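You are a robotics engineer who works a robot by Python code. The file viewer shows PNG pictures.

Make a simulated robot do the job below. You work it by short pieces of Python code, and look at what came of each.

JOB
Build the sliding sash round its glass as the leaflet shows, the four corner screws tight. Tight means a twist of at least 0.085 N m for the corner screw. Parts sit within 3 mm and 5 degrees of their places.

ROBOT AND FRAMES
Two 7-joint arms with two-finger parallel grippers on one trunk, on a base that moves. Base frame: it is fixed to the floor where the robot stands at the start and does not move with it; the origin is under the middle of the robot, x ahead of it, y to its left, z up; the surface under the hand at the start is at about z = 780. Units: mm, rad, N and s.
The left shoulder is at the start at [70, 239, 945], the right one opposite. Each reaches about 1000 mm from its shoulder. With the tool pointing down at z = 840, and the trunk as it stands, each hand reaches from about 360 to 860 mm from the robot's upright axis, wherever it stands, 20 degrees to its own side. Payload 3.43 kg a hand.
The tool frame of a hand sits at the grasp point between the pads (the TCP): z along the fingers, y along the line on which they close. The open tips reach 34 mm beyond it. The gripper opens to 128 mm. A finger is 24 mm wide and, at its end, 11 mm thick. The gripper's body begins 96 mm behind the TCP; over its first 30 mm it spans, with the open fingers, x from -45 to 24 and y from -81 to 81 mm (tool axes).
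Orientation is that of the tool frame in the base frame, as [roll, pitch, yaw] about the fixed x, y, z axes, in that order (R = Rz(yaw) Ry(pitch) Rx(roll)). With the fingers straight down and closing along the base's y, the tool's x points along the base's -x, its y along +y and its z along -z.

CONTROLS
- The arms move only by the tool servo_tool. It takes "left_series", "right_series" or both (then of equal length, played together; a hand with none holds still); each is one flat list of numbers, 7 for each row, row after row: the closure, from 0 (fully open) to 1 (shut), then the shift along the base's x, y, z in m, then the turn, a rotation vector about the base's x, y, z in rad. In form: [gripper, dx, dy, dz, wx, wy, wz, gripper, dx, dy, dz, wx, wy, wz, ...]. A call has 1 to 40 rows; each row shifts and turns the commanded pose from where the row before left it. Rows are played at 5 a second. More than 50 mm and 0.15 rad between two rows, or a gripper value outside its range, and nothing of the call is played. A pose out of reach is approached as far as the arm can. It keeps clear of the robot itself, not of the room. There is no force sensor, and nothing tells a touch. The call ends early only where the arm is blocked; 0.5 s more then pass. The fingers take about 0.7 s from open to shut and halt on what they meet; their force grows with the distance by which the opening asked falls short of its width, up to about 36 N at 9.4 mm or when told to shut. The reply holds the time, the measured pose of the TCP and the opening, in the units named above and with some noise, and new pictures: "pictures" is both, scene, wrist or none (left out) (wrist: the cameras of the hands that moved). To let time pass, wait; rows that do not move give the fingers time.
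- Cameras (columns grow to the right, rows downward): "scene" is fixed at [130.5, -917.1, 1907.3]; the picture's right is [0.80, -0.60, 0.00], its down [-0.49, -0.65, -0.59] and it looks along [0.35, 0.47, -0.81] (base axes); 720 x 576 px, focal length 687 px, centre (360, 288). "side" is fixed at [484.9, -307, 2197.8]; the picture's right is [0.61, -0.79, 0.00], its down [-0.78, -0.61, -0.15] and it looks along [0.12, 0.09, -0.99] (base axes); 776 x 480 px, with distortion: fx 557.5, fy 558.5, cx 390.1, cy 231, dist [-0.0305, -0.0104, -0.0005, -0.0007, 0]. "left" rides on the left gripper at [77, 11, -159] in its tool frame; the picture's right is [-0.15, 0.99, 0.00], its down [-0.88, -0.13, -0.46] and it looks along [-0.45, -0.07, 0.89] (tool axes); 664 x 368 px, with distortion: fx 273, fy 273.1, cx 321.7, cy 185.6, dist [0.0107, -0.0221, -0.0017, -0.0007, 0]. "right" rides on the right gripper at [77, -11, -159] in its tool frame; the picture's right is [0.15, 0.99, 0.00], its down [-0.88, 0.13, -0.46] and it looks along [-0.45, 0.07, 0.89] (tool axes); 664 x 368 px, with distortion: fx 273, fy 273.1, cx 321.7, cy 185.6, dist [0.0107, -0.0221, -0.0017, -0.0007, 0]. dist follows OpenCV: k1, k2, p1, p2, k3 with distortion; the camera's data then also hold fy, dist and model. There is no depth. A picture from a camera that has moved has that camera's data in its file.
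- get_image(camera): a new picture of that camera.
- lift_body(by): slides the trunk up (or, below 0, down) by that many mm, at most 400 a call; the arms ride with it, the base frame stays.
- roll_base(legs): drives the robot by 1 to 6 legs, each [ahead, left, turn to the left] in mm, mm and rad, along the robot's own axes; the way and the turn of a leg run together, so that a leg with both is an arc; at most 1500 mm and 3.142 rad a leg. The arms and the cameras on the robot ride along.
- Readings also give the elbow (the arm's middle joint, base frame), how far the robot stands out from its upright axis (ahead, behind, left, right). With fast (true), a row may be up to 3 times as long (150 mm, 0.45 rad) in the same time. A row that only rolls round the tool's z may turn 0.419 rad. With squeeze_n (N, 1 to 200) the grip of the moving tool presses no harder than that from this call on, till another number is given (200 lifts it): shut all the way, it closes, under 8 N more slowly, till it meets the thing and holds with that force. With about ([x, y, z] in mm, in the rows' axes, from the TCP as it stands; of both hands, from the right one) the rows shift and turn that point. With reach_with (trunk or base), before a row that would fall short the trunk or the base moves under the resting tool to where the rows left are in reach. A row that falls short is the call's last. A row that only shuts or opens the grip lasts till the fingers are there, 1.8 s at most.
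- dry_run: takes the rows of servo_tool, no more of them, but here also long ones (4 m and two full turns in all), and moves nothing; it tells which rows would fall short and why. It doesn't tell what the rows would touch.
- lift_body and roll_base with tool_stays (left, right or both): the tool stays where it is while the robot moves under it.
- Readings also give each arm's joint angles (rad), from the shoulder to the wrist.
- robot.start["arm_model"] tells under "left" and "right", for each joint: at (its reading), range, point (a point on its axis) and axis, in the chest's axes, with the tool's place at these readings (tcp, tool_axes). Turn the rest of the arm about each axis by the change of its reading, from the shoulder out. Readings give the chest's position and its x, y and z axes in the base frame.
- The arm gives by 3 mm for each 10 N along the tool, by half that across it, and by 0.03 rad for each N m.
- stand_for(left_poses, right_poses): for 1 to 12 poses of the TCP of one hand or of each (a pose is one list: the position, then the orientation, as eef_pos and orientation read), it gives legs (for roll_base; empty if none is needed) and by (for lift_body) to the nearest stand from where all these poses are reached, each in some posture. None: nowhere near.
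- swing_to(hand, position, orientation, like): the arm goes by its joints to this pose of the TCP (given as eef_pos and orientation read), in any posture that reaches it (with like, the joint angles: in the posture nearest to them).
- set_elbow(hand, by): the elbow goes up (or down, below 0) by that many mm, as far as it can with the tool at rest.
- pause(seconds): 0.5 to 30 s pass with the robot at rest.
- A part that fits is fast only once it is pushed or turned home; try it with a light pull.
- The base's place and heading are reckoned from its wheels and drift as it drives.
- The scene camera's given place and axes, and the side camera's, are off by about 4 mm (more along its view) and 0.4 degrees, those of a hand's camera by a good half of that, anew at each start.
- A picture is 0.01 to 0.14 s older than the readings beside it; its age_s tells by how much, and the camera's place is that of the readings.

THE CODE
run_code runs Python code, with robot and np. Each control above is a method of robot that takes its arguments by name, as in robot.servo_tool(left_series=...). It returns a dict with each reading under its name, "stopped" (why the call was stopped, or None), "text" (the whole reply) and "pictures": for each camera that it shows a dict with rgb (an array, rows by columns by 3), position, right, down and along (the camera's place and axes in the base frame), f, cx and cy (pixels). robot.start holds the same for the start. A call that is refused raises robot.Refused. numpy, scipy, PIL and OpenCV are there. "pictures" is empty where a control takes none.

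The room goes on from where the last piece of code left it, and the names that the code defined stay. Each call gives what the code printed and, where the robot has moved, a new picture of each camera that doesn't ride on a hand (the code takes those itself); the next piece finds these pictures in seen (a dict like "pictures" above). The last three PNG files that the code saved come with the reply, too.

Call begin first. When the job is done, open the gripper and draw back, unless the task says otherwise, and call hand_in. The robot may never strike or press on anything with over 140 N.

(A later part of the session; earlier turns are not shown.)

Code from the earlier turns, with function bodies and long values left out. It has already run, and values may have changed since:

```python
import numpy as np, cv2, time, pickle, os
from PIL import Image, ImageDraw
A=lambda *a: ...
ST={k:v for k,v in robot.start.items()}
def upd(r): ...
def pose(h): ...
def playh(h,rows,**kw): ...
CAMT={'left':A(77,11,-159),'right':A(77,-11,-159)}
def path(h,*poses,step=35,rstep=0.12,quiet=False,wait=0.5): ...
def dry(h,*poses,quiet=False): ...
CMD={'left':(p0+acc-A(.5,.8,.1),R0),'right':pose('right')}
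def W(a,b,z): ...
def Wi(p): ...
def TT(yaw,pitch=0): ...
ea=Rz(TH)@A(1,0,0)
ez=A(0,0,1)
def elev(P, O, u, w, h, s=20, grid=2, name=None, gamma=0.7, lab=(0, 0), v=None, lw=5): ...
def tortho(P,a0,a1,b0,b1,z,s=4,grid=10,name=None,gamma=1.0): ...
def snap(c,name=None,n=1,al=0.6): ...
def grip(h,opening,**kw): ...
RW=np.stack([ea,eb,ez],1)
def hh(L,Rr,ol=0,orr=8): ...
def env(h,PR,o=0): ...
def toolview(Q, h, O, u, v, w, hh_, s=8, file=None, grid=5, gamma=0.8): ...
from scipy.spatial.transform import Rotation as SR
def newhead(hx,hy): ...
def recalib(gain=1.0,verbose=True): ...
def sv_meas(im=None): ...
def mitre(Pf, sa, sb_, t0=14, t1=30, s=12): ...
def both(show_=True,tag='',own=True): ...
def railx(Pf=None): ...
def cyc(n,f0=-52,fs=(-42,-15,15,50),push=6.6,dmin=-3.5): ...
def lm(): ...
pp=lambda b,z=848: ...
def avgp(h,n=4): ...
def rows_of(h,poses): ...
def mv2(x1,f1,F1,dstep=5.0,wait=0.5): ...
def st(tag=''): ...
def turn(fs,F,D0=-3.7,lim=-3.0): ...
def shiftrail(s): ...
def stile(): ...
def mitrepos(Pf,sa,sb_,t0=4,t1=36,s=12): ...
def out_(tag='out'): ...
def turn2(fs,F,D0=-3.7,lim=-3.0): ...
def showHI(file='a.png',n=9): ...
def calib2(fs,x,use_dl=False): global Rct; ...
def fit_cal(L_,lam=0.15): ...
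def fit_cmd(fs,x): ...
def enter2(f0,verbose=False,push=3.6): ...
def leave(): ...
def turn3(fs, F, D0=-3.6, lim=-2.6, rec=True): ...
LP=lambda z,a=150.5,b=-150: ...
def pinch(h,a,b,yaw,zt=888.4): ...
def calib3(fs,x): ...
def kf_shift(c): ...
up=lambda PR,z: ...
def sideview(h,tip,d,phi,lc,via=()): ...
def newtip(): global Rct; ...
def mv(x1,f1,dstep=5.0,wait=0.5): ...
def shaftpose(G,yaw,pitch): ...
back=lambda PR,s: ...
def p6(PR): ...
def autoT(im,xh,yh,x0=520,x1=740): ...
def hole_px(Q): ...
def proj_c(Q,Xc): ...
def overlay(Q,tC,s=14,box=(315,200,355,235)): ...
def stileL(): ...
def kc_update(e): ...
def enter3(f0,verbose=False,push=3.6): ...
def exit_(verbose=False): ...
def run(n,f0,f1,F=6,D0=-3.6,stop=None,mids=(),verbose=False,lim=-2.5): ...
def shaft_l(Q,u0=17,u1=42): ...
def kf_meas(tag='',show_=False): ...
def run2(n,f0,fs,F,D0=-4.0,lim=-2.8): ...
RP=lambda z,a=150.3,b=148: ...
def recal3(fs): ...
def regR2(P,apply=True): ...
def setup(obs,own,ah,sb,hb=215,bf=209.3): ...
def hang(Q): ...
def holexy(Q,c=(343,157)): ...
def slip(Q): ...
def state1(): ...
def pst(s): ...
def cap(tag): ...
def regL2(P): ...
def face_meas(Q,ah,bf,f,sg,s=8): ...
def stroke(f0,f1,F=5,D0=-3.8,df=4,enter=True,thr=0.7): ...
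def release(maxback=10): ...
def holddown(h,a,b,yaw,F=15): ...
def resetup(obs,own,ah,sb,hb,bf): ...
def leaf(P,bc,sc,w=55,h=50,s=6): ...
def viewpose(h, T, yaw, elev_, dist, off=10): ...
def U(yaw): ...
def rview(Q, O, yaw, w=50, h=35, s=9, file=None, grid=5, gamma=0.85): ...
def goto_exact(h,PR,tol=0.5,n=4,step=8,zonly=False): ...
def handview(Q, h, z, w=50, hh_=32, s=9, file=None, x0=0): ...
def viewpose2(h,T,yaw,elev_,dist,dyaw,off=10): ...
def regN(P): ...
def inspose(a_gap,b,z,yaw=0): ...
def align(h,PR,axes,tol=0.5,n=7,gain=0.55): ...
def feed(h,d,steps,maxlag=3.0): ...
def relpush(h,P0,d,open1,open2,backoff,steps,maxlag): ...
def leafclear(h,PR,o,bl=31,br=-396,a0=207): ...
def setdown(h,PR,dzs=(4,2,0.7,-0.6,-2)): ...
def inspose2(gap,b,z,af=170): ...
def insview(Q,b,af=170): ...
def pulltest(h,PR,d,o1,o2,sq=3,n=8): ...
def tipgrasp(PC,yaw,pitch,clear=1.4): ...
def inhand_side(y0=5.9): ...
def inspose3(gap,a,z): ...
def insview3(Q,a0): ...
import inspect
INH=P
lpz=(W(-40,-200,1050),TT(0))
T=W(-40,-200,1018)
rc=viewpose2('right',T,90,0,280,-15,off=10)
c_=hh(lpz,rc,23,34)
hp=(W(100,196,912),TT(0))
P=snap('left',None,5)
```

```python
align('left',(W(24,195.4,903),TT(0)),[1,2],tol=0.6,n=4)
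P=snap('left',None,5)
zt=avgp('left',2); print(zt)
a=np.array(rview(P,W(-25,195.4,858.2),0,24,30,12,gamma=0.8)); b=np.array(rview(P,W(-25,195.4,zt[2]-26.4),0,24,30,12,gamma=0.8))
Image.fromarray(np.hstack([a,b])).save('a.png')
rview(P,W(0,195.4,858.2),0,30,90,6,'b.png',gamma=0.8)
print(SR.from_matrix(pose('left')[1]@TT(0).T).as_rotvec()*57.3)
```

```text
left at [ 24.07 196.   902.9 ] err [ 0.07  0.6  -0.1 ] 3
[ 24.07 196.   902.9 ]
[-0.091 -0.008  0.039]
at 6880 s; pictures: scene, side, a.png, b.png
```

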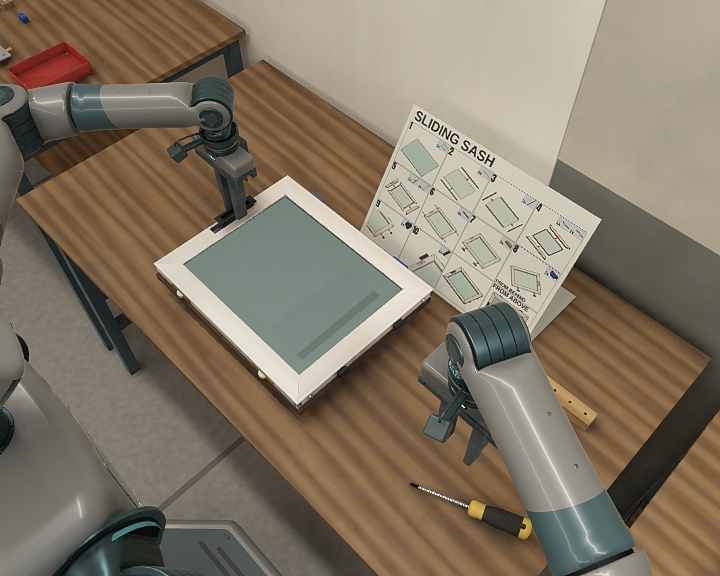

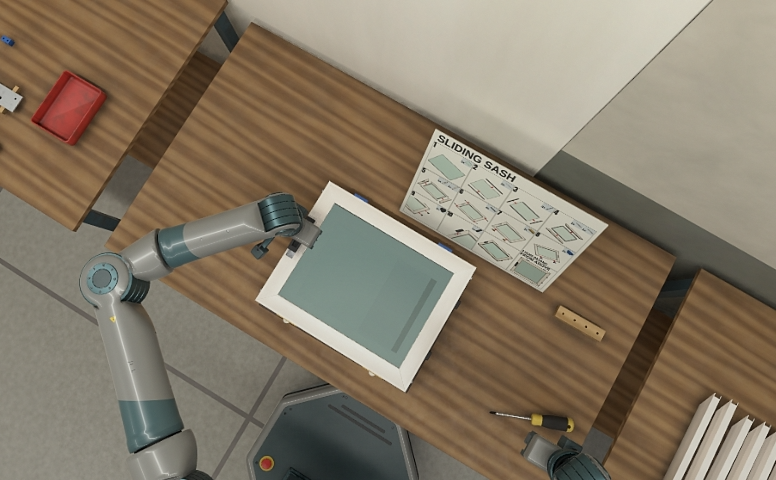

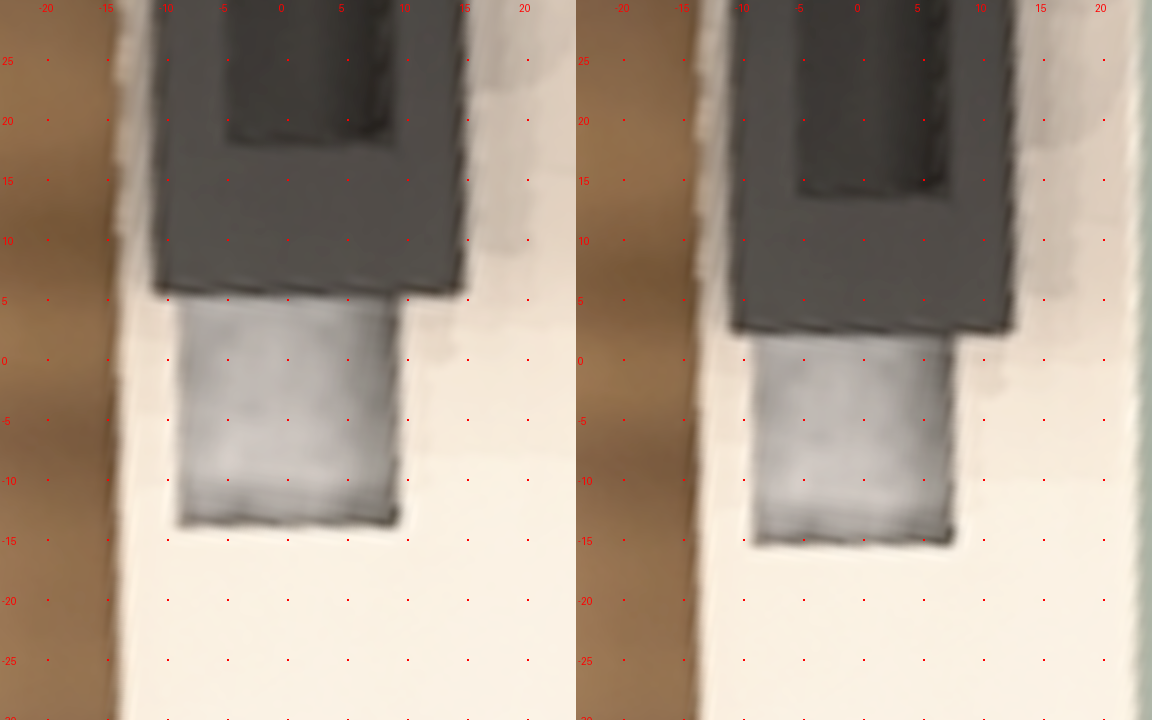

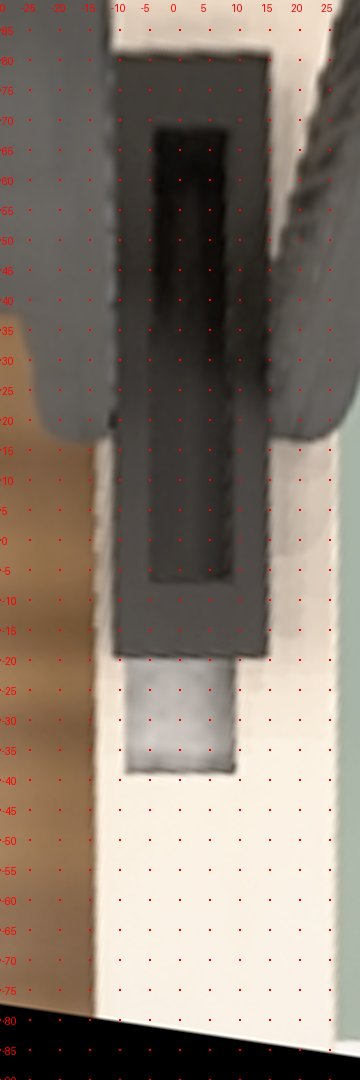

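```python
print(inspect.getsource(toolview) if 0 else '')
p,R=pose('left')
for k in range(3):
    P=snap('left',None,3); p,R=pose('left')
    print('cam in tool',(R.T@(A(*P['position'])-p)).round(2),'axes',(R.T@A(*P['right'])).round(4),(R.T@A(*P['along'])).round(4), Wi(p).round(2), (SR.from_matrix(R@TT(0).T).as_rotvec()*57.3).round(2))
print(CAMT['left'],[k for k in P])
toolview(P,'left',A(0,0,26.4),A(0,-1,0),A(-1,0,0),30,55,s=8,file='a.png',grid=5,gamma=0.7)
rview(P,W(24,195.4,Wi(p)[2]-26.4),0,30,55,8,'b.png',gamma=0.7)
```

```text
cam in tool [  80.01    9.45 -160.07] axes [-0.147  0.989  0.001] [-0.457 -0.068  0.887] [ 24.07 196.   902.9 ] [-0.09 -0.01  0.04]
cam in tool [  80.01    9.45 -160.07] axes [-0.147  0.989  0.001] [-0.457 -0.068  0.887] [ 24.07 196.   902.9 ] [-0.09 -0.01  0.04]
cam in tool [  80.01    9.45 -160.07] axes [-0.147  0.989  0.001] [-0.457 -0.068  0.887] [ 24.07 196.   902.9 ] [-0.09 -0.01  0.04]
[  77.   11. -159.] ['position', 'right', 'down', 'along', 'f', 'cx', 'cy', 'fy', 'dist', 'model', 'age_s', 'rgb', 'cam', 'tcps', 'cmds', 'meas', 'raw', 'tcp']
at 6880 s; pictures: a.png, b.png
```

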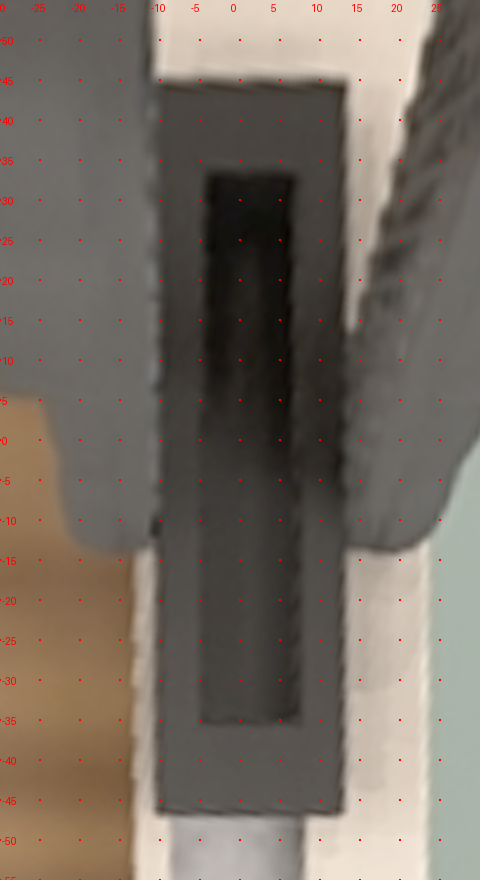

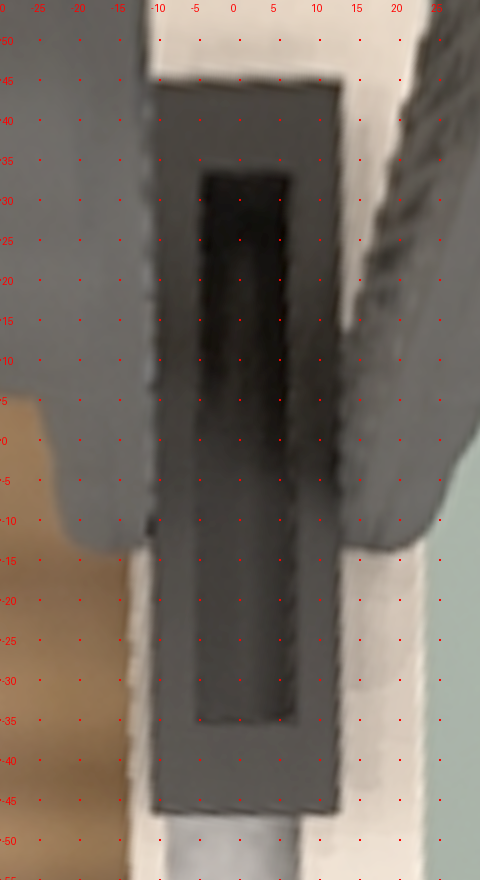

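```python
a=INH['rgb'][90:290,260:400]; b=P['rgb'][90:290,260:400]
Image.fromarray(np.hstack([a,b])).resize((1120,800),Image.BICUBIC).save('a.png')
p,R=INH['tcp'] if isinstance(INH['tcp'],tuple) else (None,None)
print(INH['tcp'],P['tcp']); print(INH['meas'],P['meas'])
```

```text
(array([ 491.968, -516.199,  948.022]), array([[-0.887,  0.463,  0.002],
       [ 0.463,  0.887,  0.001],
       [-0.001,  0.001, -1.   ]])) (array([485.122, -42.206, 903.69 ]), array([[-0.996, -0.091, -0.   ],
       [-0.091,  0.996, -0.002],
       [ 0.001, -0.001, -1.   ]]))
(array([ 491.968, -516.199,  948.022]), array([[-0.887,  0.463,  0.002],
       [ 0.463,  0.887,  0.001],
       [-0.001,  0.001, -1.   ]])) (array([484.519, -41.169, 902.641]), array([[-0.996, -0.091, -0.001],
       [-0.091,  0.996, -0.002],
       [ 0.001, -0.002, -1.   ]]))
at 6880 s; pictures: a.png
```

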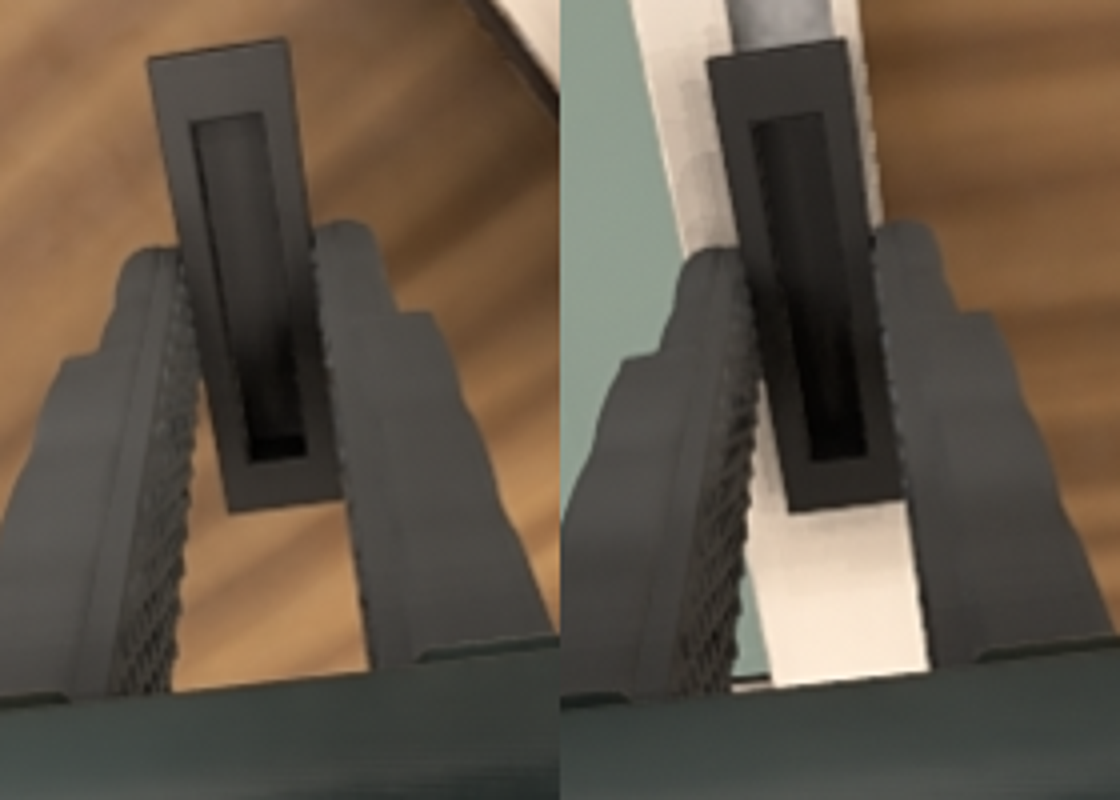

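```python
print(Wi(P['tcp'][0]),Wi(CMD['left'][0]))
t0=Wi(P['tcp'][0]); tgtP=A(t0[0]-21.8,t0[1]+0.7,899.5); print(tgtP)
def goblend(h,tgt,R,tol=0.35,n=6,axes=(0,1)):
    cmd=W(*tgt)
    for i in range(n):
        path(h,(cmd,R),quiet=True,step=6); Pp=snap(h,None,3); e=tgt-Wi(Pp['tcp'][0]); print(i,Wi(Pp['tcp'][0]).round(2),Wi(Pp['meas'][0]).round(2))
        if np.abs(e[list(axes)]).max()<tol: break
        cmd=cmd+RW@e*0.8
    return Pp
P=goblend('left',tgtP,TT(0))
zt=Wi(P['tcp'][0])[2]
a=np.array(rview(P,W(-35,195.4,858.2),0,30,30,10,gamma=0.8)); b=np.array(rview(P,W(-35,195.4,zt-26.4),0,30,30,10,gamma=0.8))
Image.fromarray(np.hstack([a,b])).save('a.png')
```

```text
[ 24.245 194.371 903.69 ] [ 24.582 193.646 904.39 ]
[  2.445 195.071 899.5  ]
0 [  2.75 195.92 898.82] [  3.2  197.19 897.8 ]
1 [  1.52 197.25 897.46] [  1.52 197.25 897.46]
2 [  3.09 193.32 900.93] [  3.3  194.33 899.81]
3 [  2.08 195.01 900.02] [  1.55 196.44 899.26]
4 [  2.74 194.86 899.45] [  2.77 195.98 898.47]
at 6886 s; pictures: scene, side, a.png
```

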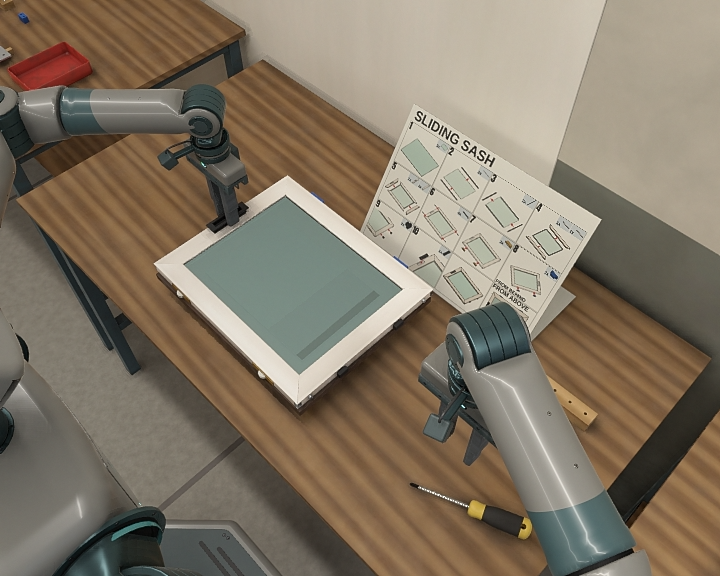

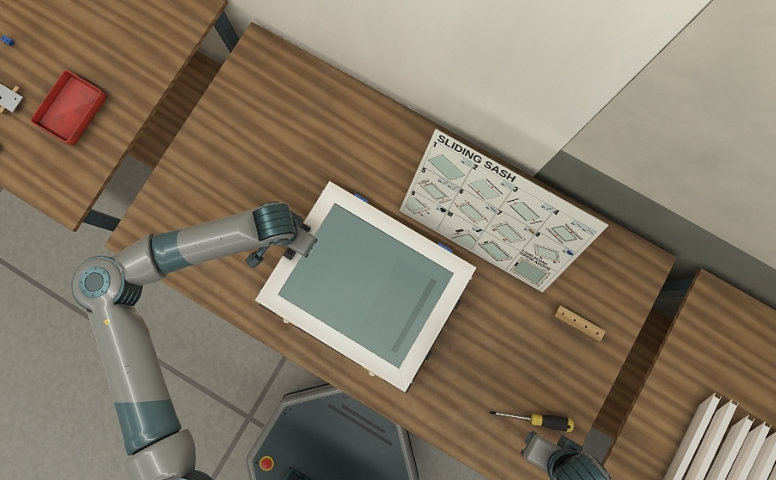

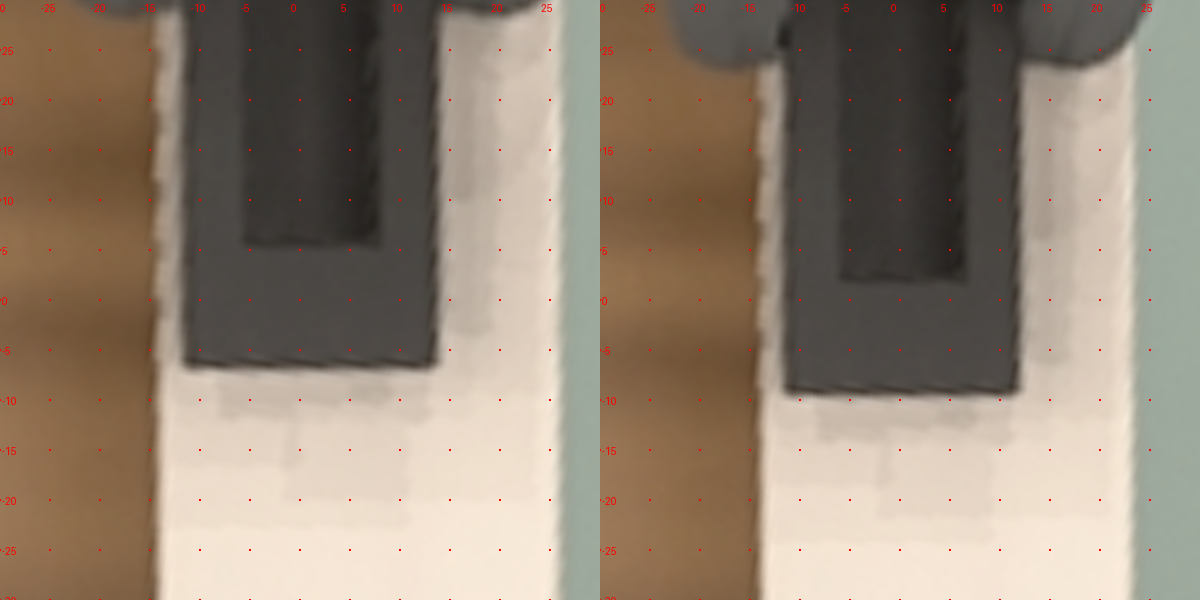

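```python
print(Wi(CMD['left'][0]))
def pview(P,name='a.png'):
    zt=Wi(P['tcp'][0])[2]
    a=np.array(rview(P,W(0,195.4,858.2),0,30,60,7,gamma=0.8)); b=np.array(rview(P,W(0,195.4,zt-26.4),0,30,60,7,gamma=0.8))
    Image.fromarray(np.hstack([a,b])).save(name)
feed('left',-ez,[4.5,1.5,1.5],maxlag=2.0)
P=snap('left',None,3); pview(P)
```

```text
[  2.724 194.103 900.112]
feed 4.5 [  1.91 195.23 894.  ] lag -1.6 23.0
feed 1.5 [  1.55 195.67 892.55] lag -1.6 23.0
feed 1.5 [  1.77 196.95 892.  ] lag -0.6 23.0
at 6892 s; pictures: scene, side, a.png
```

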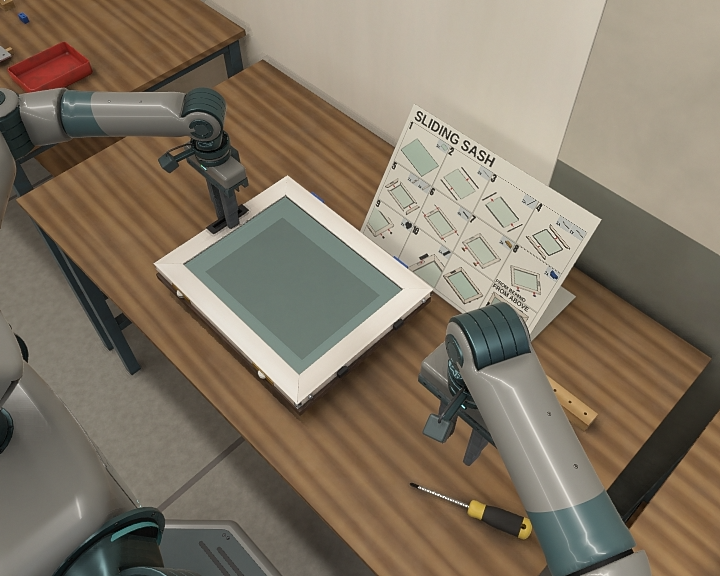

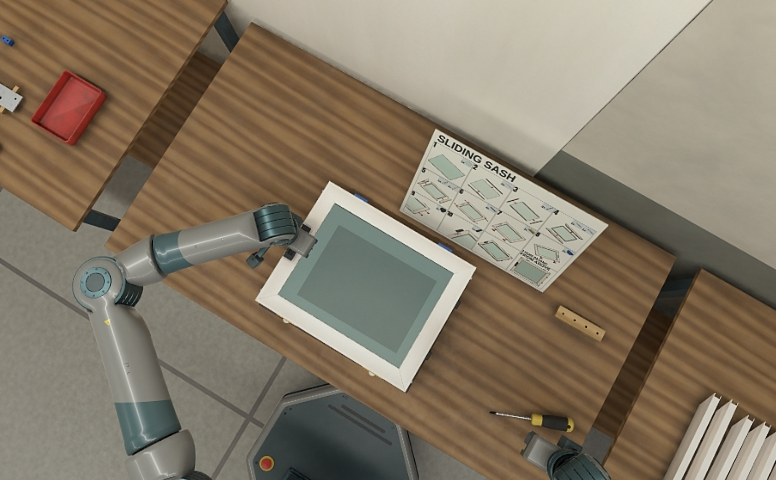

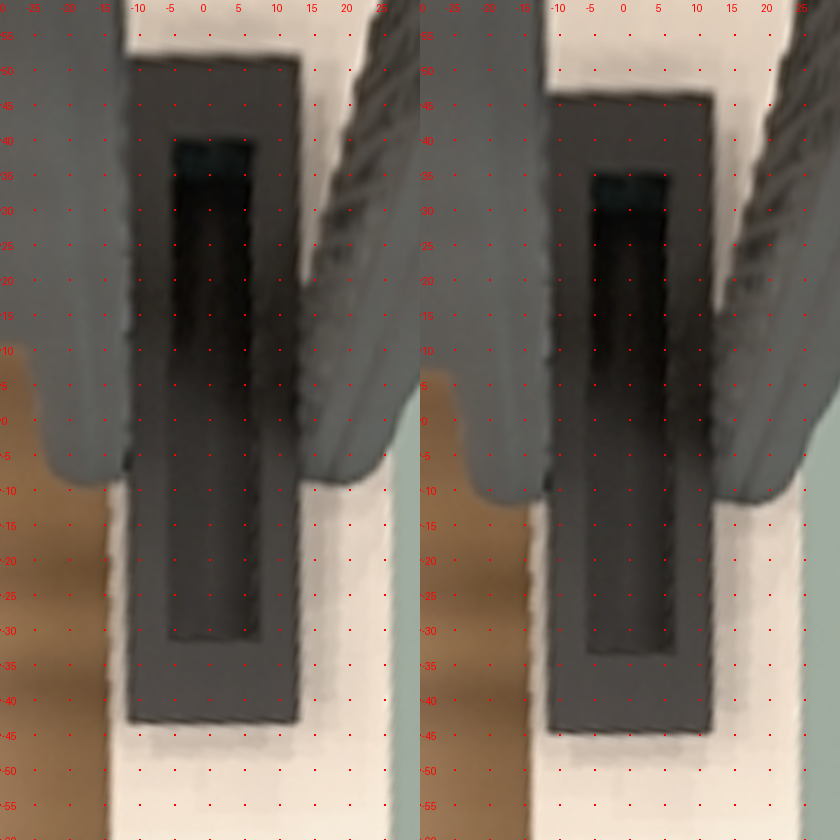

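```python
grip('left',29,squeeze_n=200); grip('left',36)
path('left',up(CMD['left'],20),quiet=True,step=6)
path('left',(W(10,195.4,925),TT(0)),quiet=True,step=10)
P=snap('left',None,4)
a=np.array(rview(P,W(0,195.4,859.7),0,30,60,7,gamma=0.8)); b=np.array(rview(P,W(0,195.4,865.5),0,30,60,7,gamma=0.8))
Image.fromarray(np.hstack([a,b])).save('a.png')
```

```text
left opening 28.9
left opening 35.6
at 6899 s; pictures: scene, side, a.png
```

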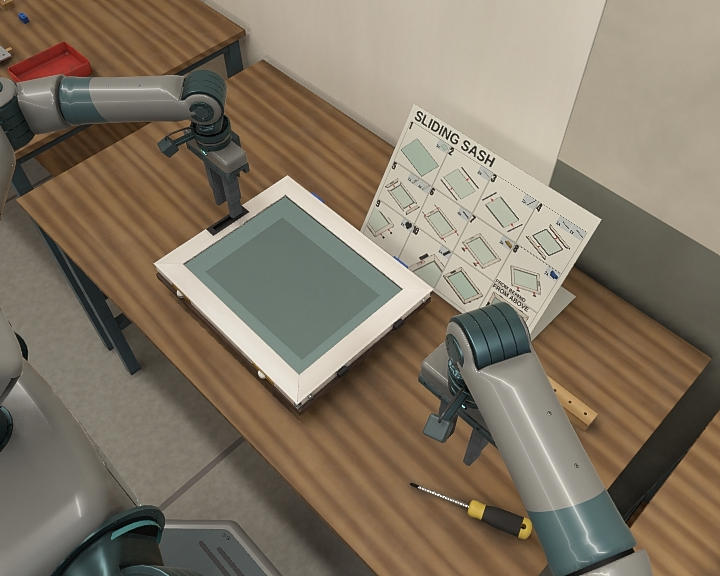

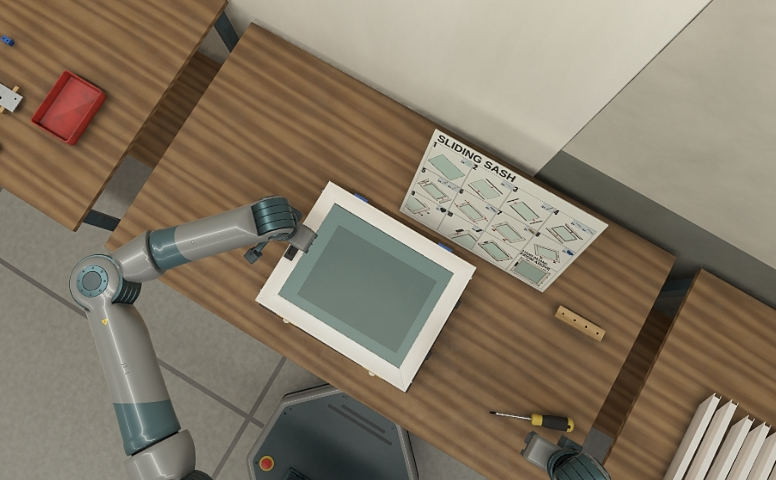

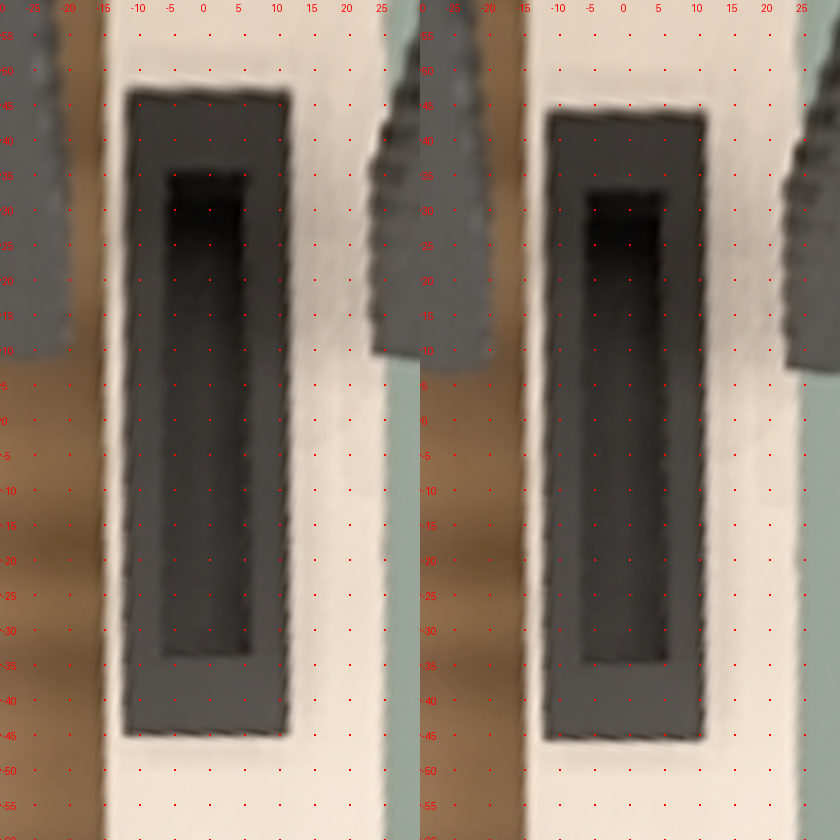

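```python
grip('left',7)
def presspull(a,F=32):
    align('left',(W(a,195.6,901),TT(0)),[0,1],tol=0.9,n=3)
    z0=Wi(CMD['left'][0])[2]
    for dz in [4,2.5,2,2,2,2,2,1.5,1.5]:
        path('left',(CMD['left'][0]-ez*dz,CMD['left'][1]),quiet=True,step=2); p=avgp('left',1); lag=p[2]-Wi(CMD['left'][0])[2]; print(p,'lag %.1f'%lag)
        if lag>F*0.3: break
    path('left',(W(a,195.6,906),TT(0)),quiet=True,step=5)
presspull(1.2)
P=snap('left',None,3); rview(P,W(0,195.4,859.7),0,30,60,7,'a.png',gamma=0.8)
```

```text
left opening 8.1
left at [  1.11 194.2  901.15] err [-0.09 -1.4   0.15] 2
[  1.87 195.94 896.  ] lag -2.5
[  1.28 196.09 894.2 ] lag -1.8
[  1.52 196.47 894.1 ] lag 0.1
[  1.41 196.38 894.1 ] lag 2.1
[  1.41 196.38 894.1 ] lag 4.1
[  1.5  196.27 894.  ] lag 6.0
[  1.4  196.28 893.9 ] lag 7.9
[  1.6  196.26 893.9 ] lag 9.4
[  1.4  196.28 893.9 ] lag 10.9
at 6923 s; pictures: scene, side, a.png
```

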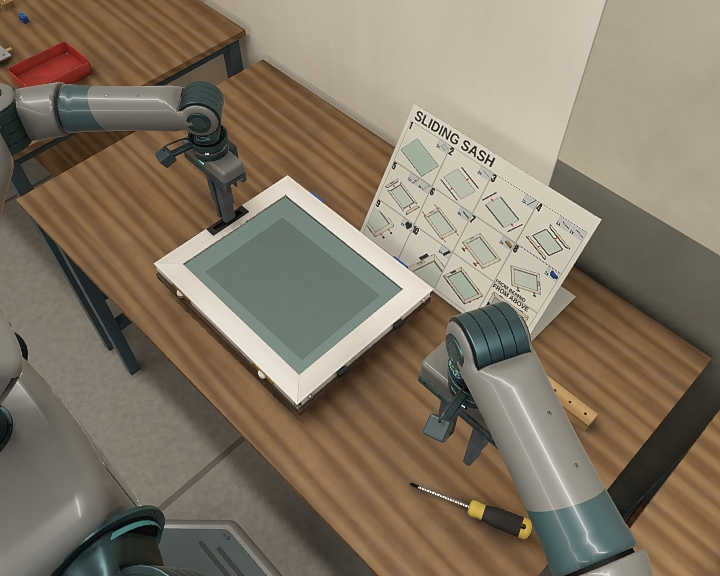

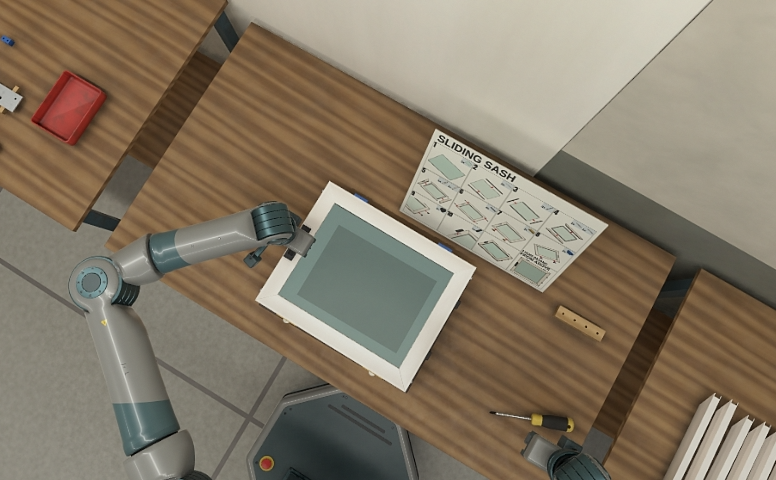

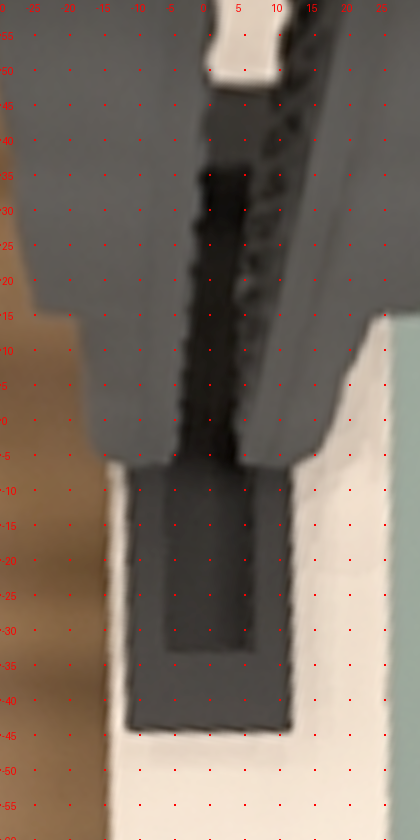

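```python
presspull(-30,F=22); presspull(32,F=22)
grip('left',34)
align('left',(W(1.2,195.6,898),TT(0)),[0,1],tol=0.9,n=3)
feed('left',-ez,[3,2,1,1],maxlag=-0.3)
print(avgp('left',1))
```

```text
left at [-29.29 195.6  899.85] err [ 0.71  0.   -1.15] 0
[-29.41 197.62 894.8 ] lag -3.4
[-29.04 197.18 893.1 ] lag -2.6
[-29.04 197.18 893.1 ] lag -0.6
[-29.04 197.18 893.1 ] lag 1.4
[-29.14 197.19 893.  ] lag 3.3
[-29.05 197.08 893.  ] lag 5.3
[-29.05 197.08 893.  ] lag 7.3
left at [ 32.66 195.51 899.5 ] err [ 0.66 -0.09 -1.5 ] 0
[ 31.27 196.74 896.7 ] lag -1.5
[ 31.02 197.27 894.3 ] lag -1.4
[ 30.92 197.28 894.2 ] lag 0.5
[ 30.92 197.28 894.2 ] lag 2.5
[ 31.02 197.27 894.1 ] lag 4.4
[ 31.01 197.17 894.1 ] lag 6.4
[ 31.01 197.17 894.1 ] lag 8.4
left opening 33.7
left at [  1.63 196.56 898.8 ] err [0.43 0.96 0.8 ] 2
feed 3 [  0.76 194.78 893.65] lag -1.7 33.7
feed 2 [  0.25 194.68 891.5 ] lag -1.9 33.6
feed 1 [  0.2  194.69 891.5 ] lag -0.9 33.6
feed 1 [  0.15 194.69 891.4 ] lag -0.0 33.6
[  0.15 194.69 891.4 ]
at 6970 s; pictures: scene, side
```

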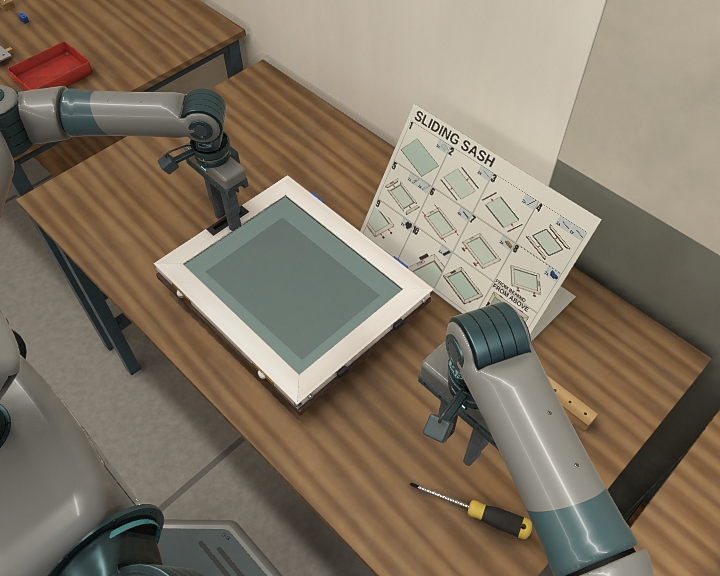

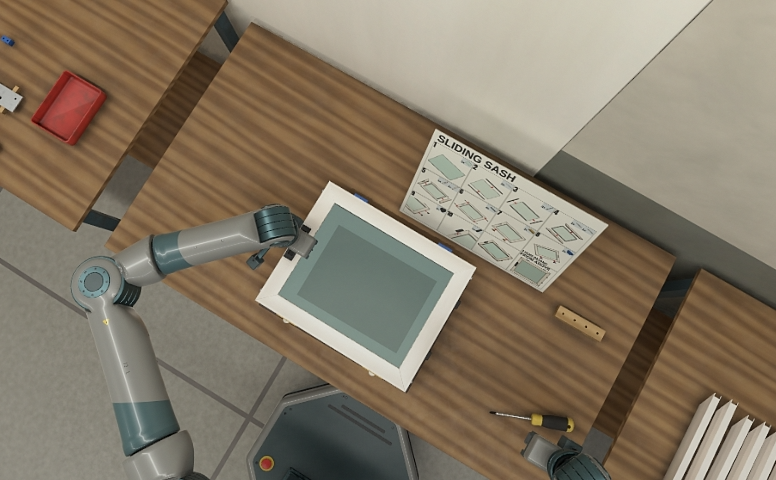

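```python
path('left',up(CMD['left'],1.0),quiet=True,step=1); print(avgp('left',1))
grip('left',28); grip('left',0,squeeze_n=3); print(avgp('left',1))
for k in range(4):
    playh('left',[[1,0,0,0.001,0,0,0]]*2,squeeze_n=3); upd(robot.pause(seconds=0.5)); print(Wi(pose('left')[0]).round(1),'lag %.1f'%(CMD['left'][0][2]-pose('left')[0][2]),ST['left_opening'])
    if ST['left_opening']<15: break
P=snap('left',None,3); rview(P,W(0,195.4,859.7),0,30,60,7,'a.png',gamma=0.8)
```

```text
[  0.15 194.69 891.5 ]
left opening 28.1
left opening 23.9
[  0.98 196.02 893.2 ]
[  1.  196.  893.2] lag 1.2 23.9
[  1.6 194.8 894.4] lag 2.0 19.2
[  1.4 195.3 897.1] lag 1.3 0.0
at 6980 s; pictures: scene, side, a.png
```

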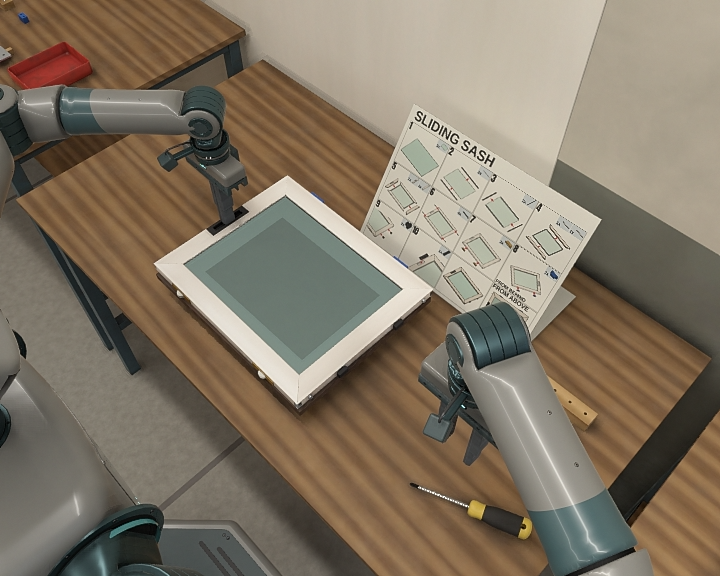

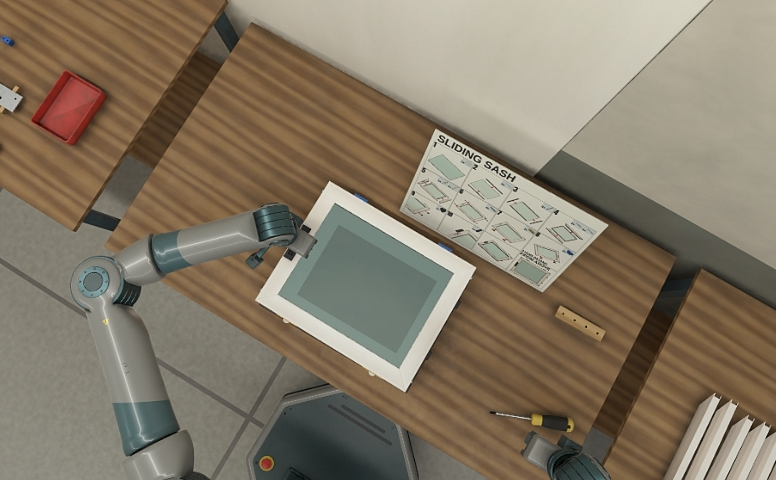

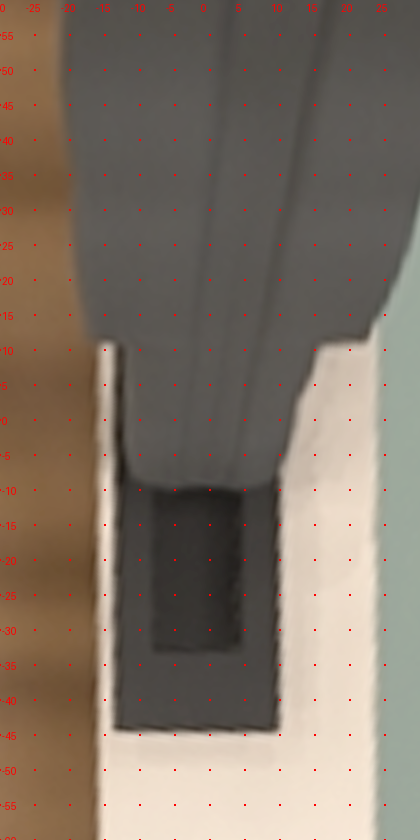

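```python
path('left',(W(1.2,195.6,906),TT(0)),quiet=True,step=5)
grip('left',7,squeeze_n=200)
presspull(1.2,F=28)
path('left',(W(0,195,990),TT(0)),quiet=True)
T=W(0,205,859)
for yaw,el,d,off in [(-90,12,240,8),(-70,12,240,8),(-60,14,240,8)]:
    lc=viewpose('left',T,yaw,el,d,off=off); print(Wi(lc[0]).round(),env('left',lc,7),dry('left',(W(0,300,1020),TT(-45,40)),up(lc,50),lc))
```

```text
left opening 8.1
left at [  1.37 195.93 900.7 ] err [ 0.17  0.33 -0.3 ] 1
[  0.9  196.23 897.1 ] lag -1.1
[  1.64 194.55 894.1 ] lag -1.6
[  1.55 194.56 894.  ] lag 0.3
[  1.64 194.45 894.  ] lag 2.3
[  1.64 194.45 893.9 ] lag 4.2
[  1.64 194.45 893.9 ] lag 6.2
[  1.63 194.35 893.8 ] lag 8.1
[  1.54 194.46 893.8 ] lag 9.6
7 rows: every row is in reach
[-11. 264. 927.] {'table': 96, 'sash': 53, 'block': 693, 'leaf': 999} True
6 rows: every row is in reach
[-31. 257. 927.] {'table': 96, 'sash': 49, 'block': 693, 'leaf': 999} True
6 rows: every row is in reach
[-38. 249. 929.] {'table': 104, 'sash': 48, 'block': 686, 'leaf': 999} True
at 7002 s; pictures: scene, side
```

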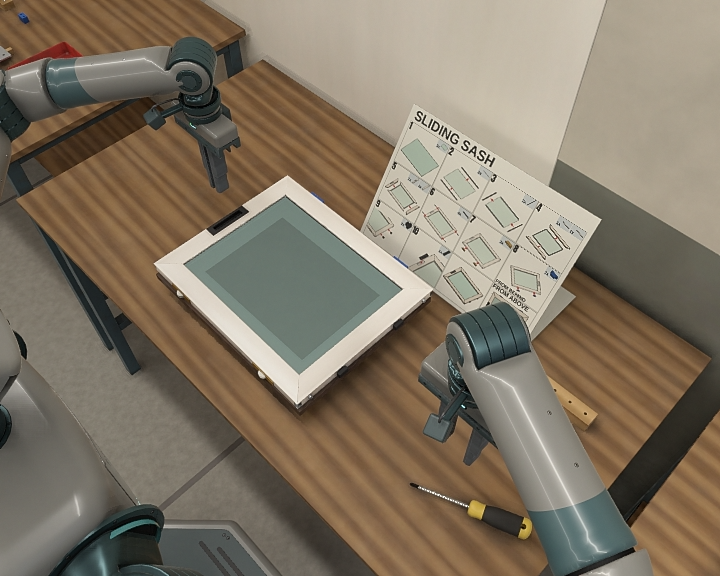

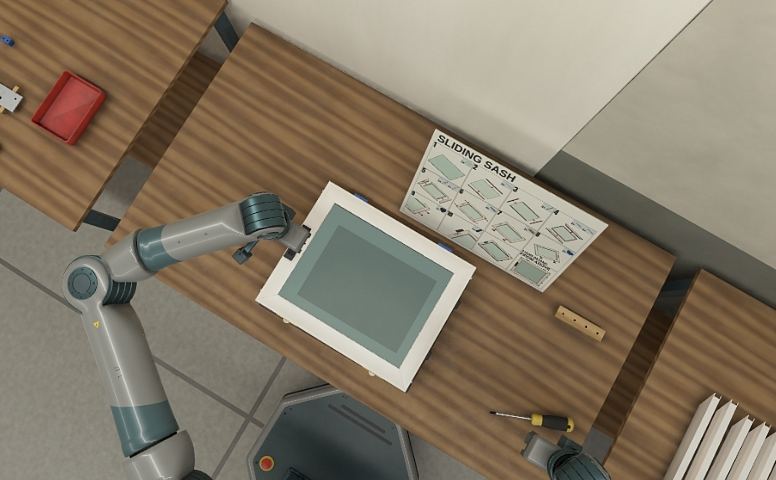

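```python
lc=viewpose('left',T,-75,10,245,off=8); print(env('left',lc,7))
path('left',(W(0,300,1020),TT(-45,40)),up(lc,50),quiet=True); path('left',lc,quiet=True,step=20); print(Wi(A(*ST['left_elbow'])))
P=snap('left',None,5)
elev(P,W(0,208,855),-ea,60,18,9,grid=5,gamma=0.8,name='a.png')
Image.fromarray(P['rgb']).resize((1328,736)).rotate(180).save('b.png')
```

```text
{'table': 89, 'sash': 52, 'block': 702, 'leaf': 999}
[-409.916  467.779 1112.4  ]
at 7008 s; pictures: scene, side, a.png, b.png
```

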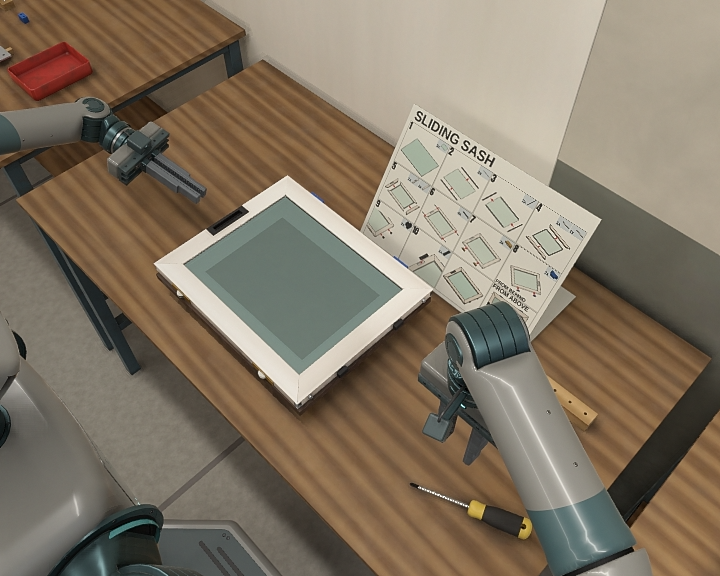

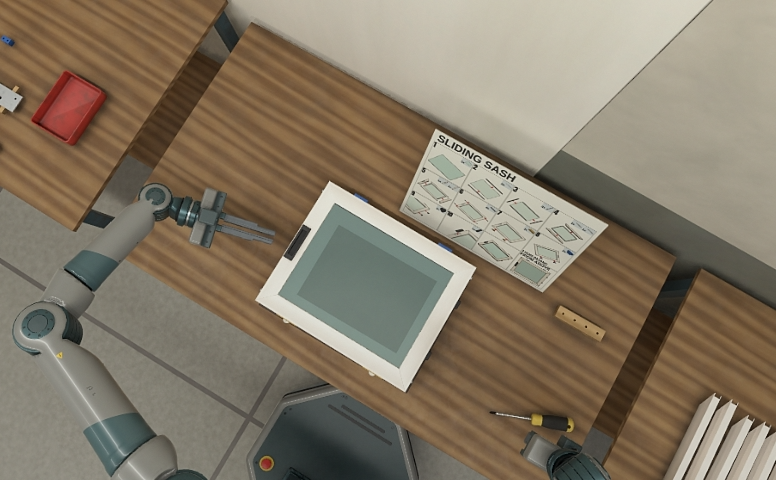

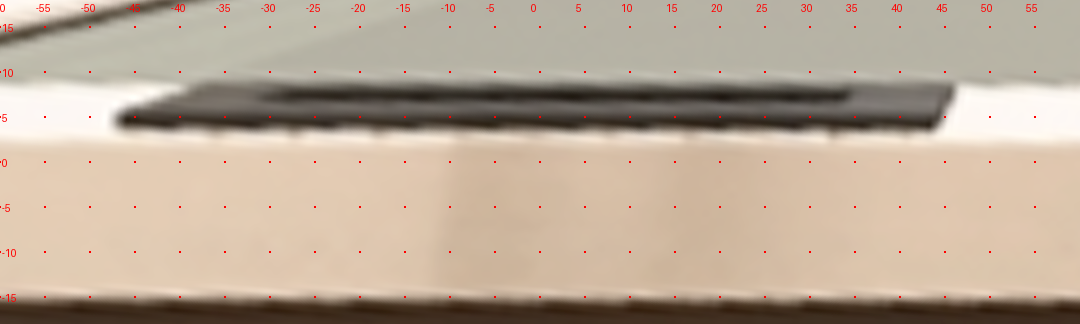

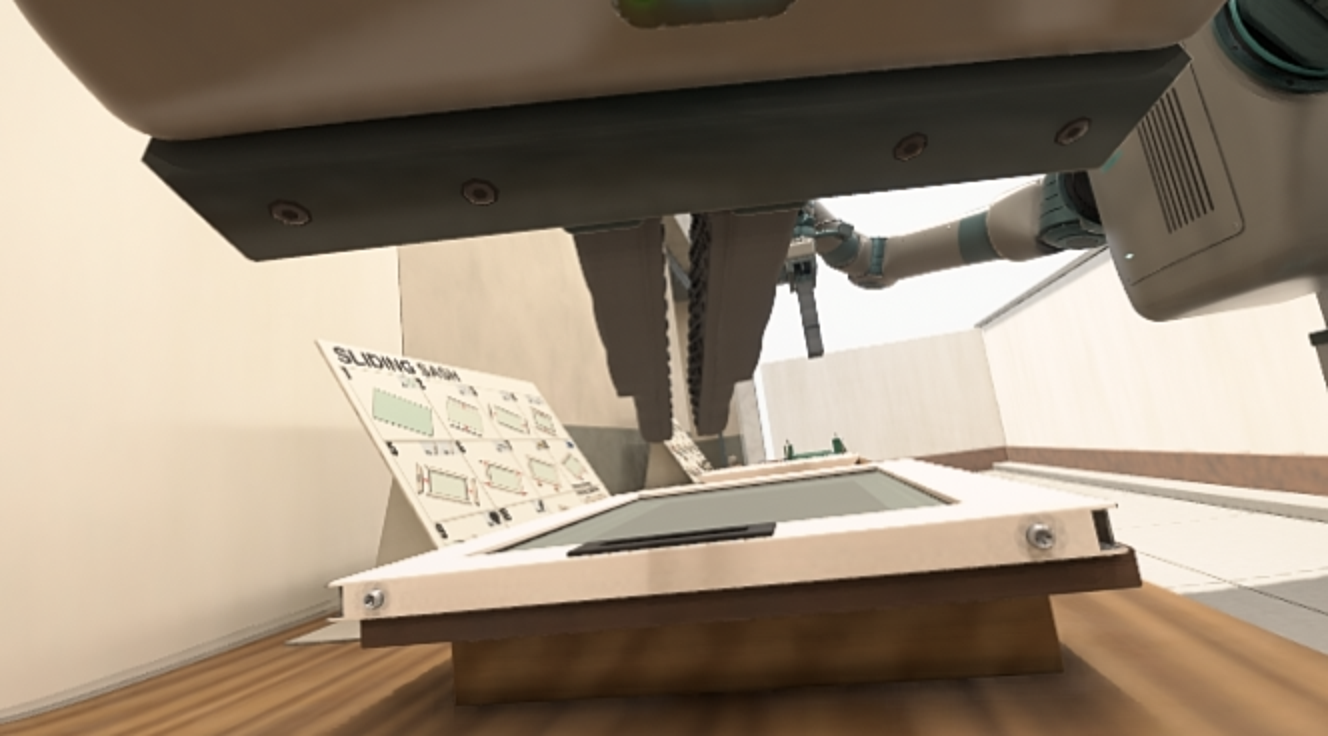

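```python
path('left',up(lc,60),(W(0,320,1040),TT(-45,40)),(W(-100,380,1060),TT(0)),quiet=True)
S=snap('side',None,6); S0=robot.start['pictures']['side']
# frame for the fixed camera: find sash centre in true floor frame
a=np.array(tortho(S0,-220,240,-240,270,849.5,s=1.6,grid=50)); b=np.array(tortho(S,-220,240,-240,270,849.5,s=1.6,grid=50))
Image.fromarray(np.hstack([a,b])).save('a.png')
Image.fromarray(np.hstack([S0['rgb'][160:410,235:495],S['rgb'][160:410,235:495]])).resize((1560,750),Image.BICUBIC).save('b.png')
```

```text
at 7013 s; pictures: scene, side, a.png, b.png
```

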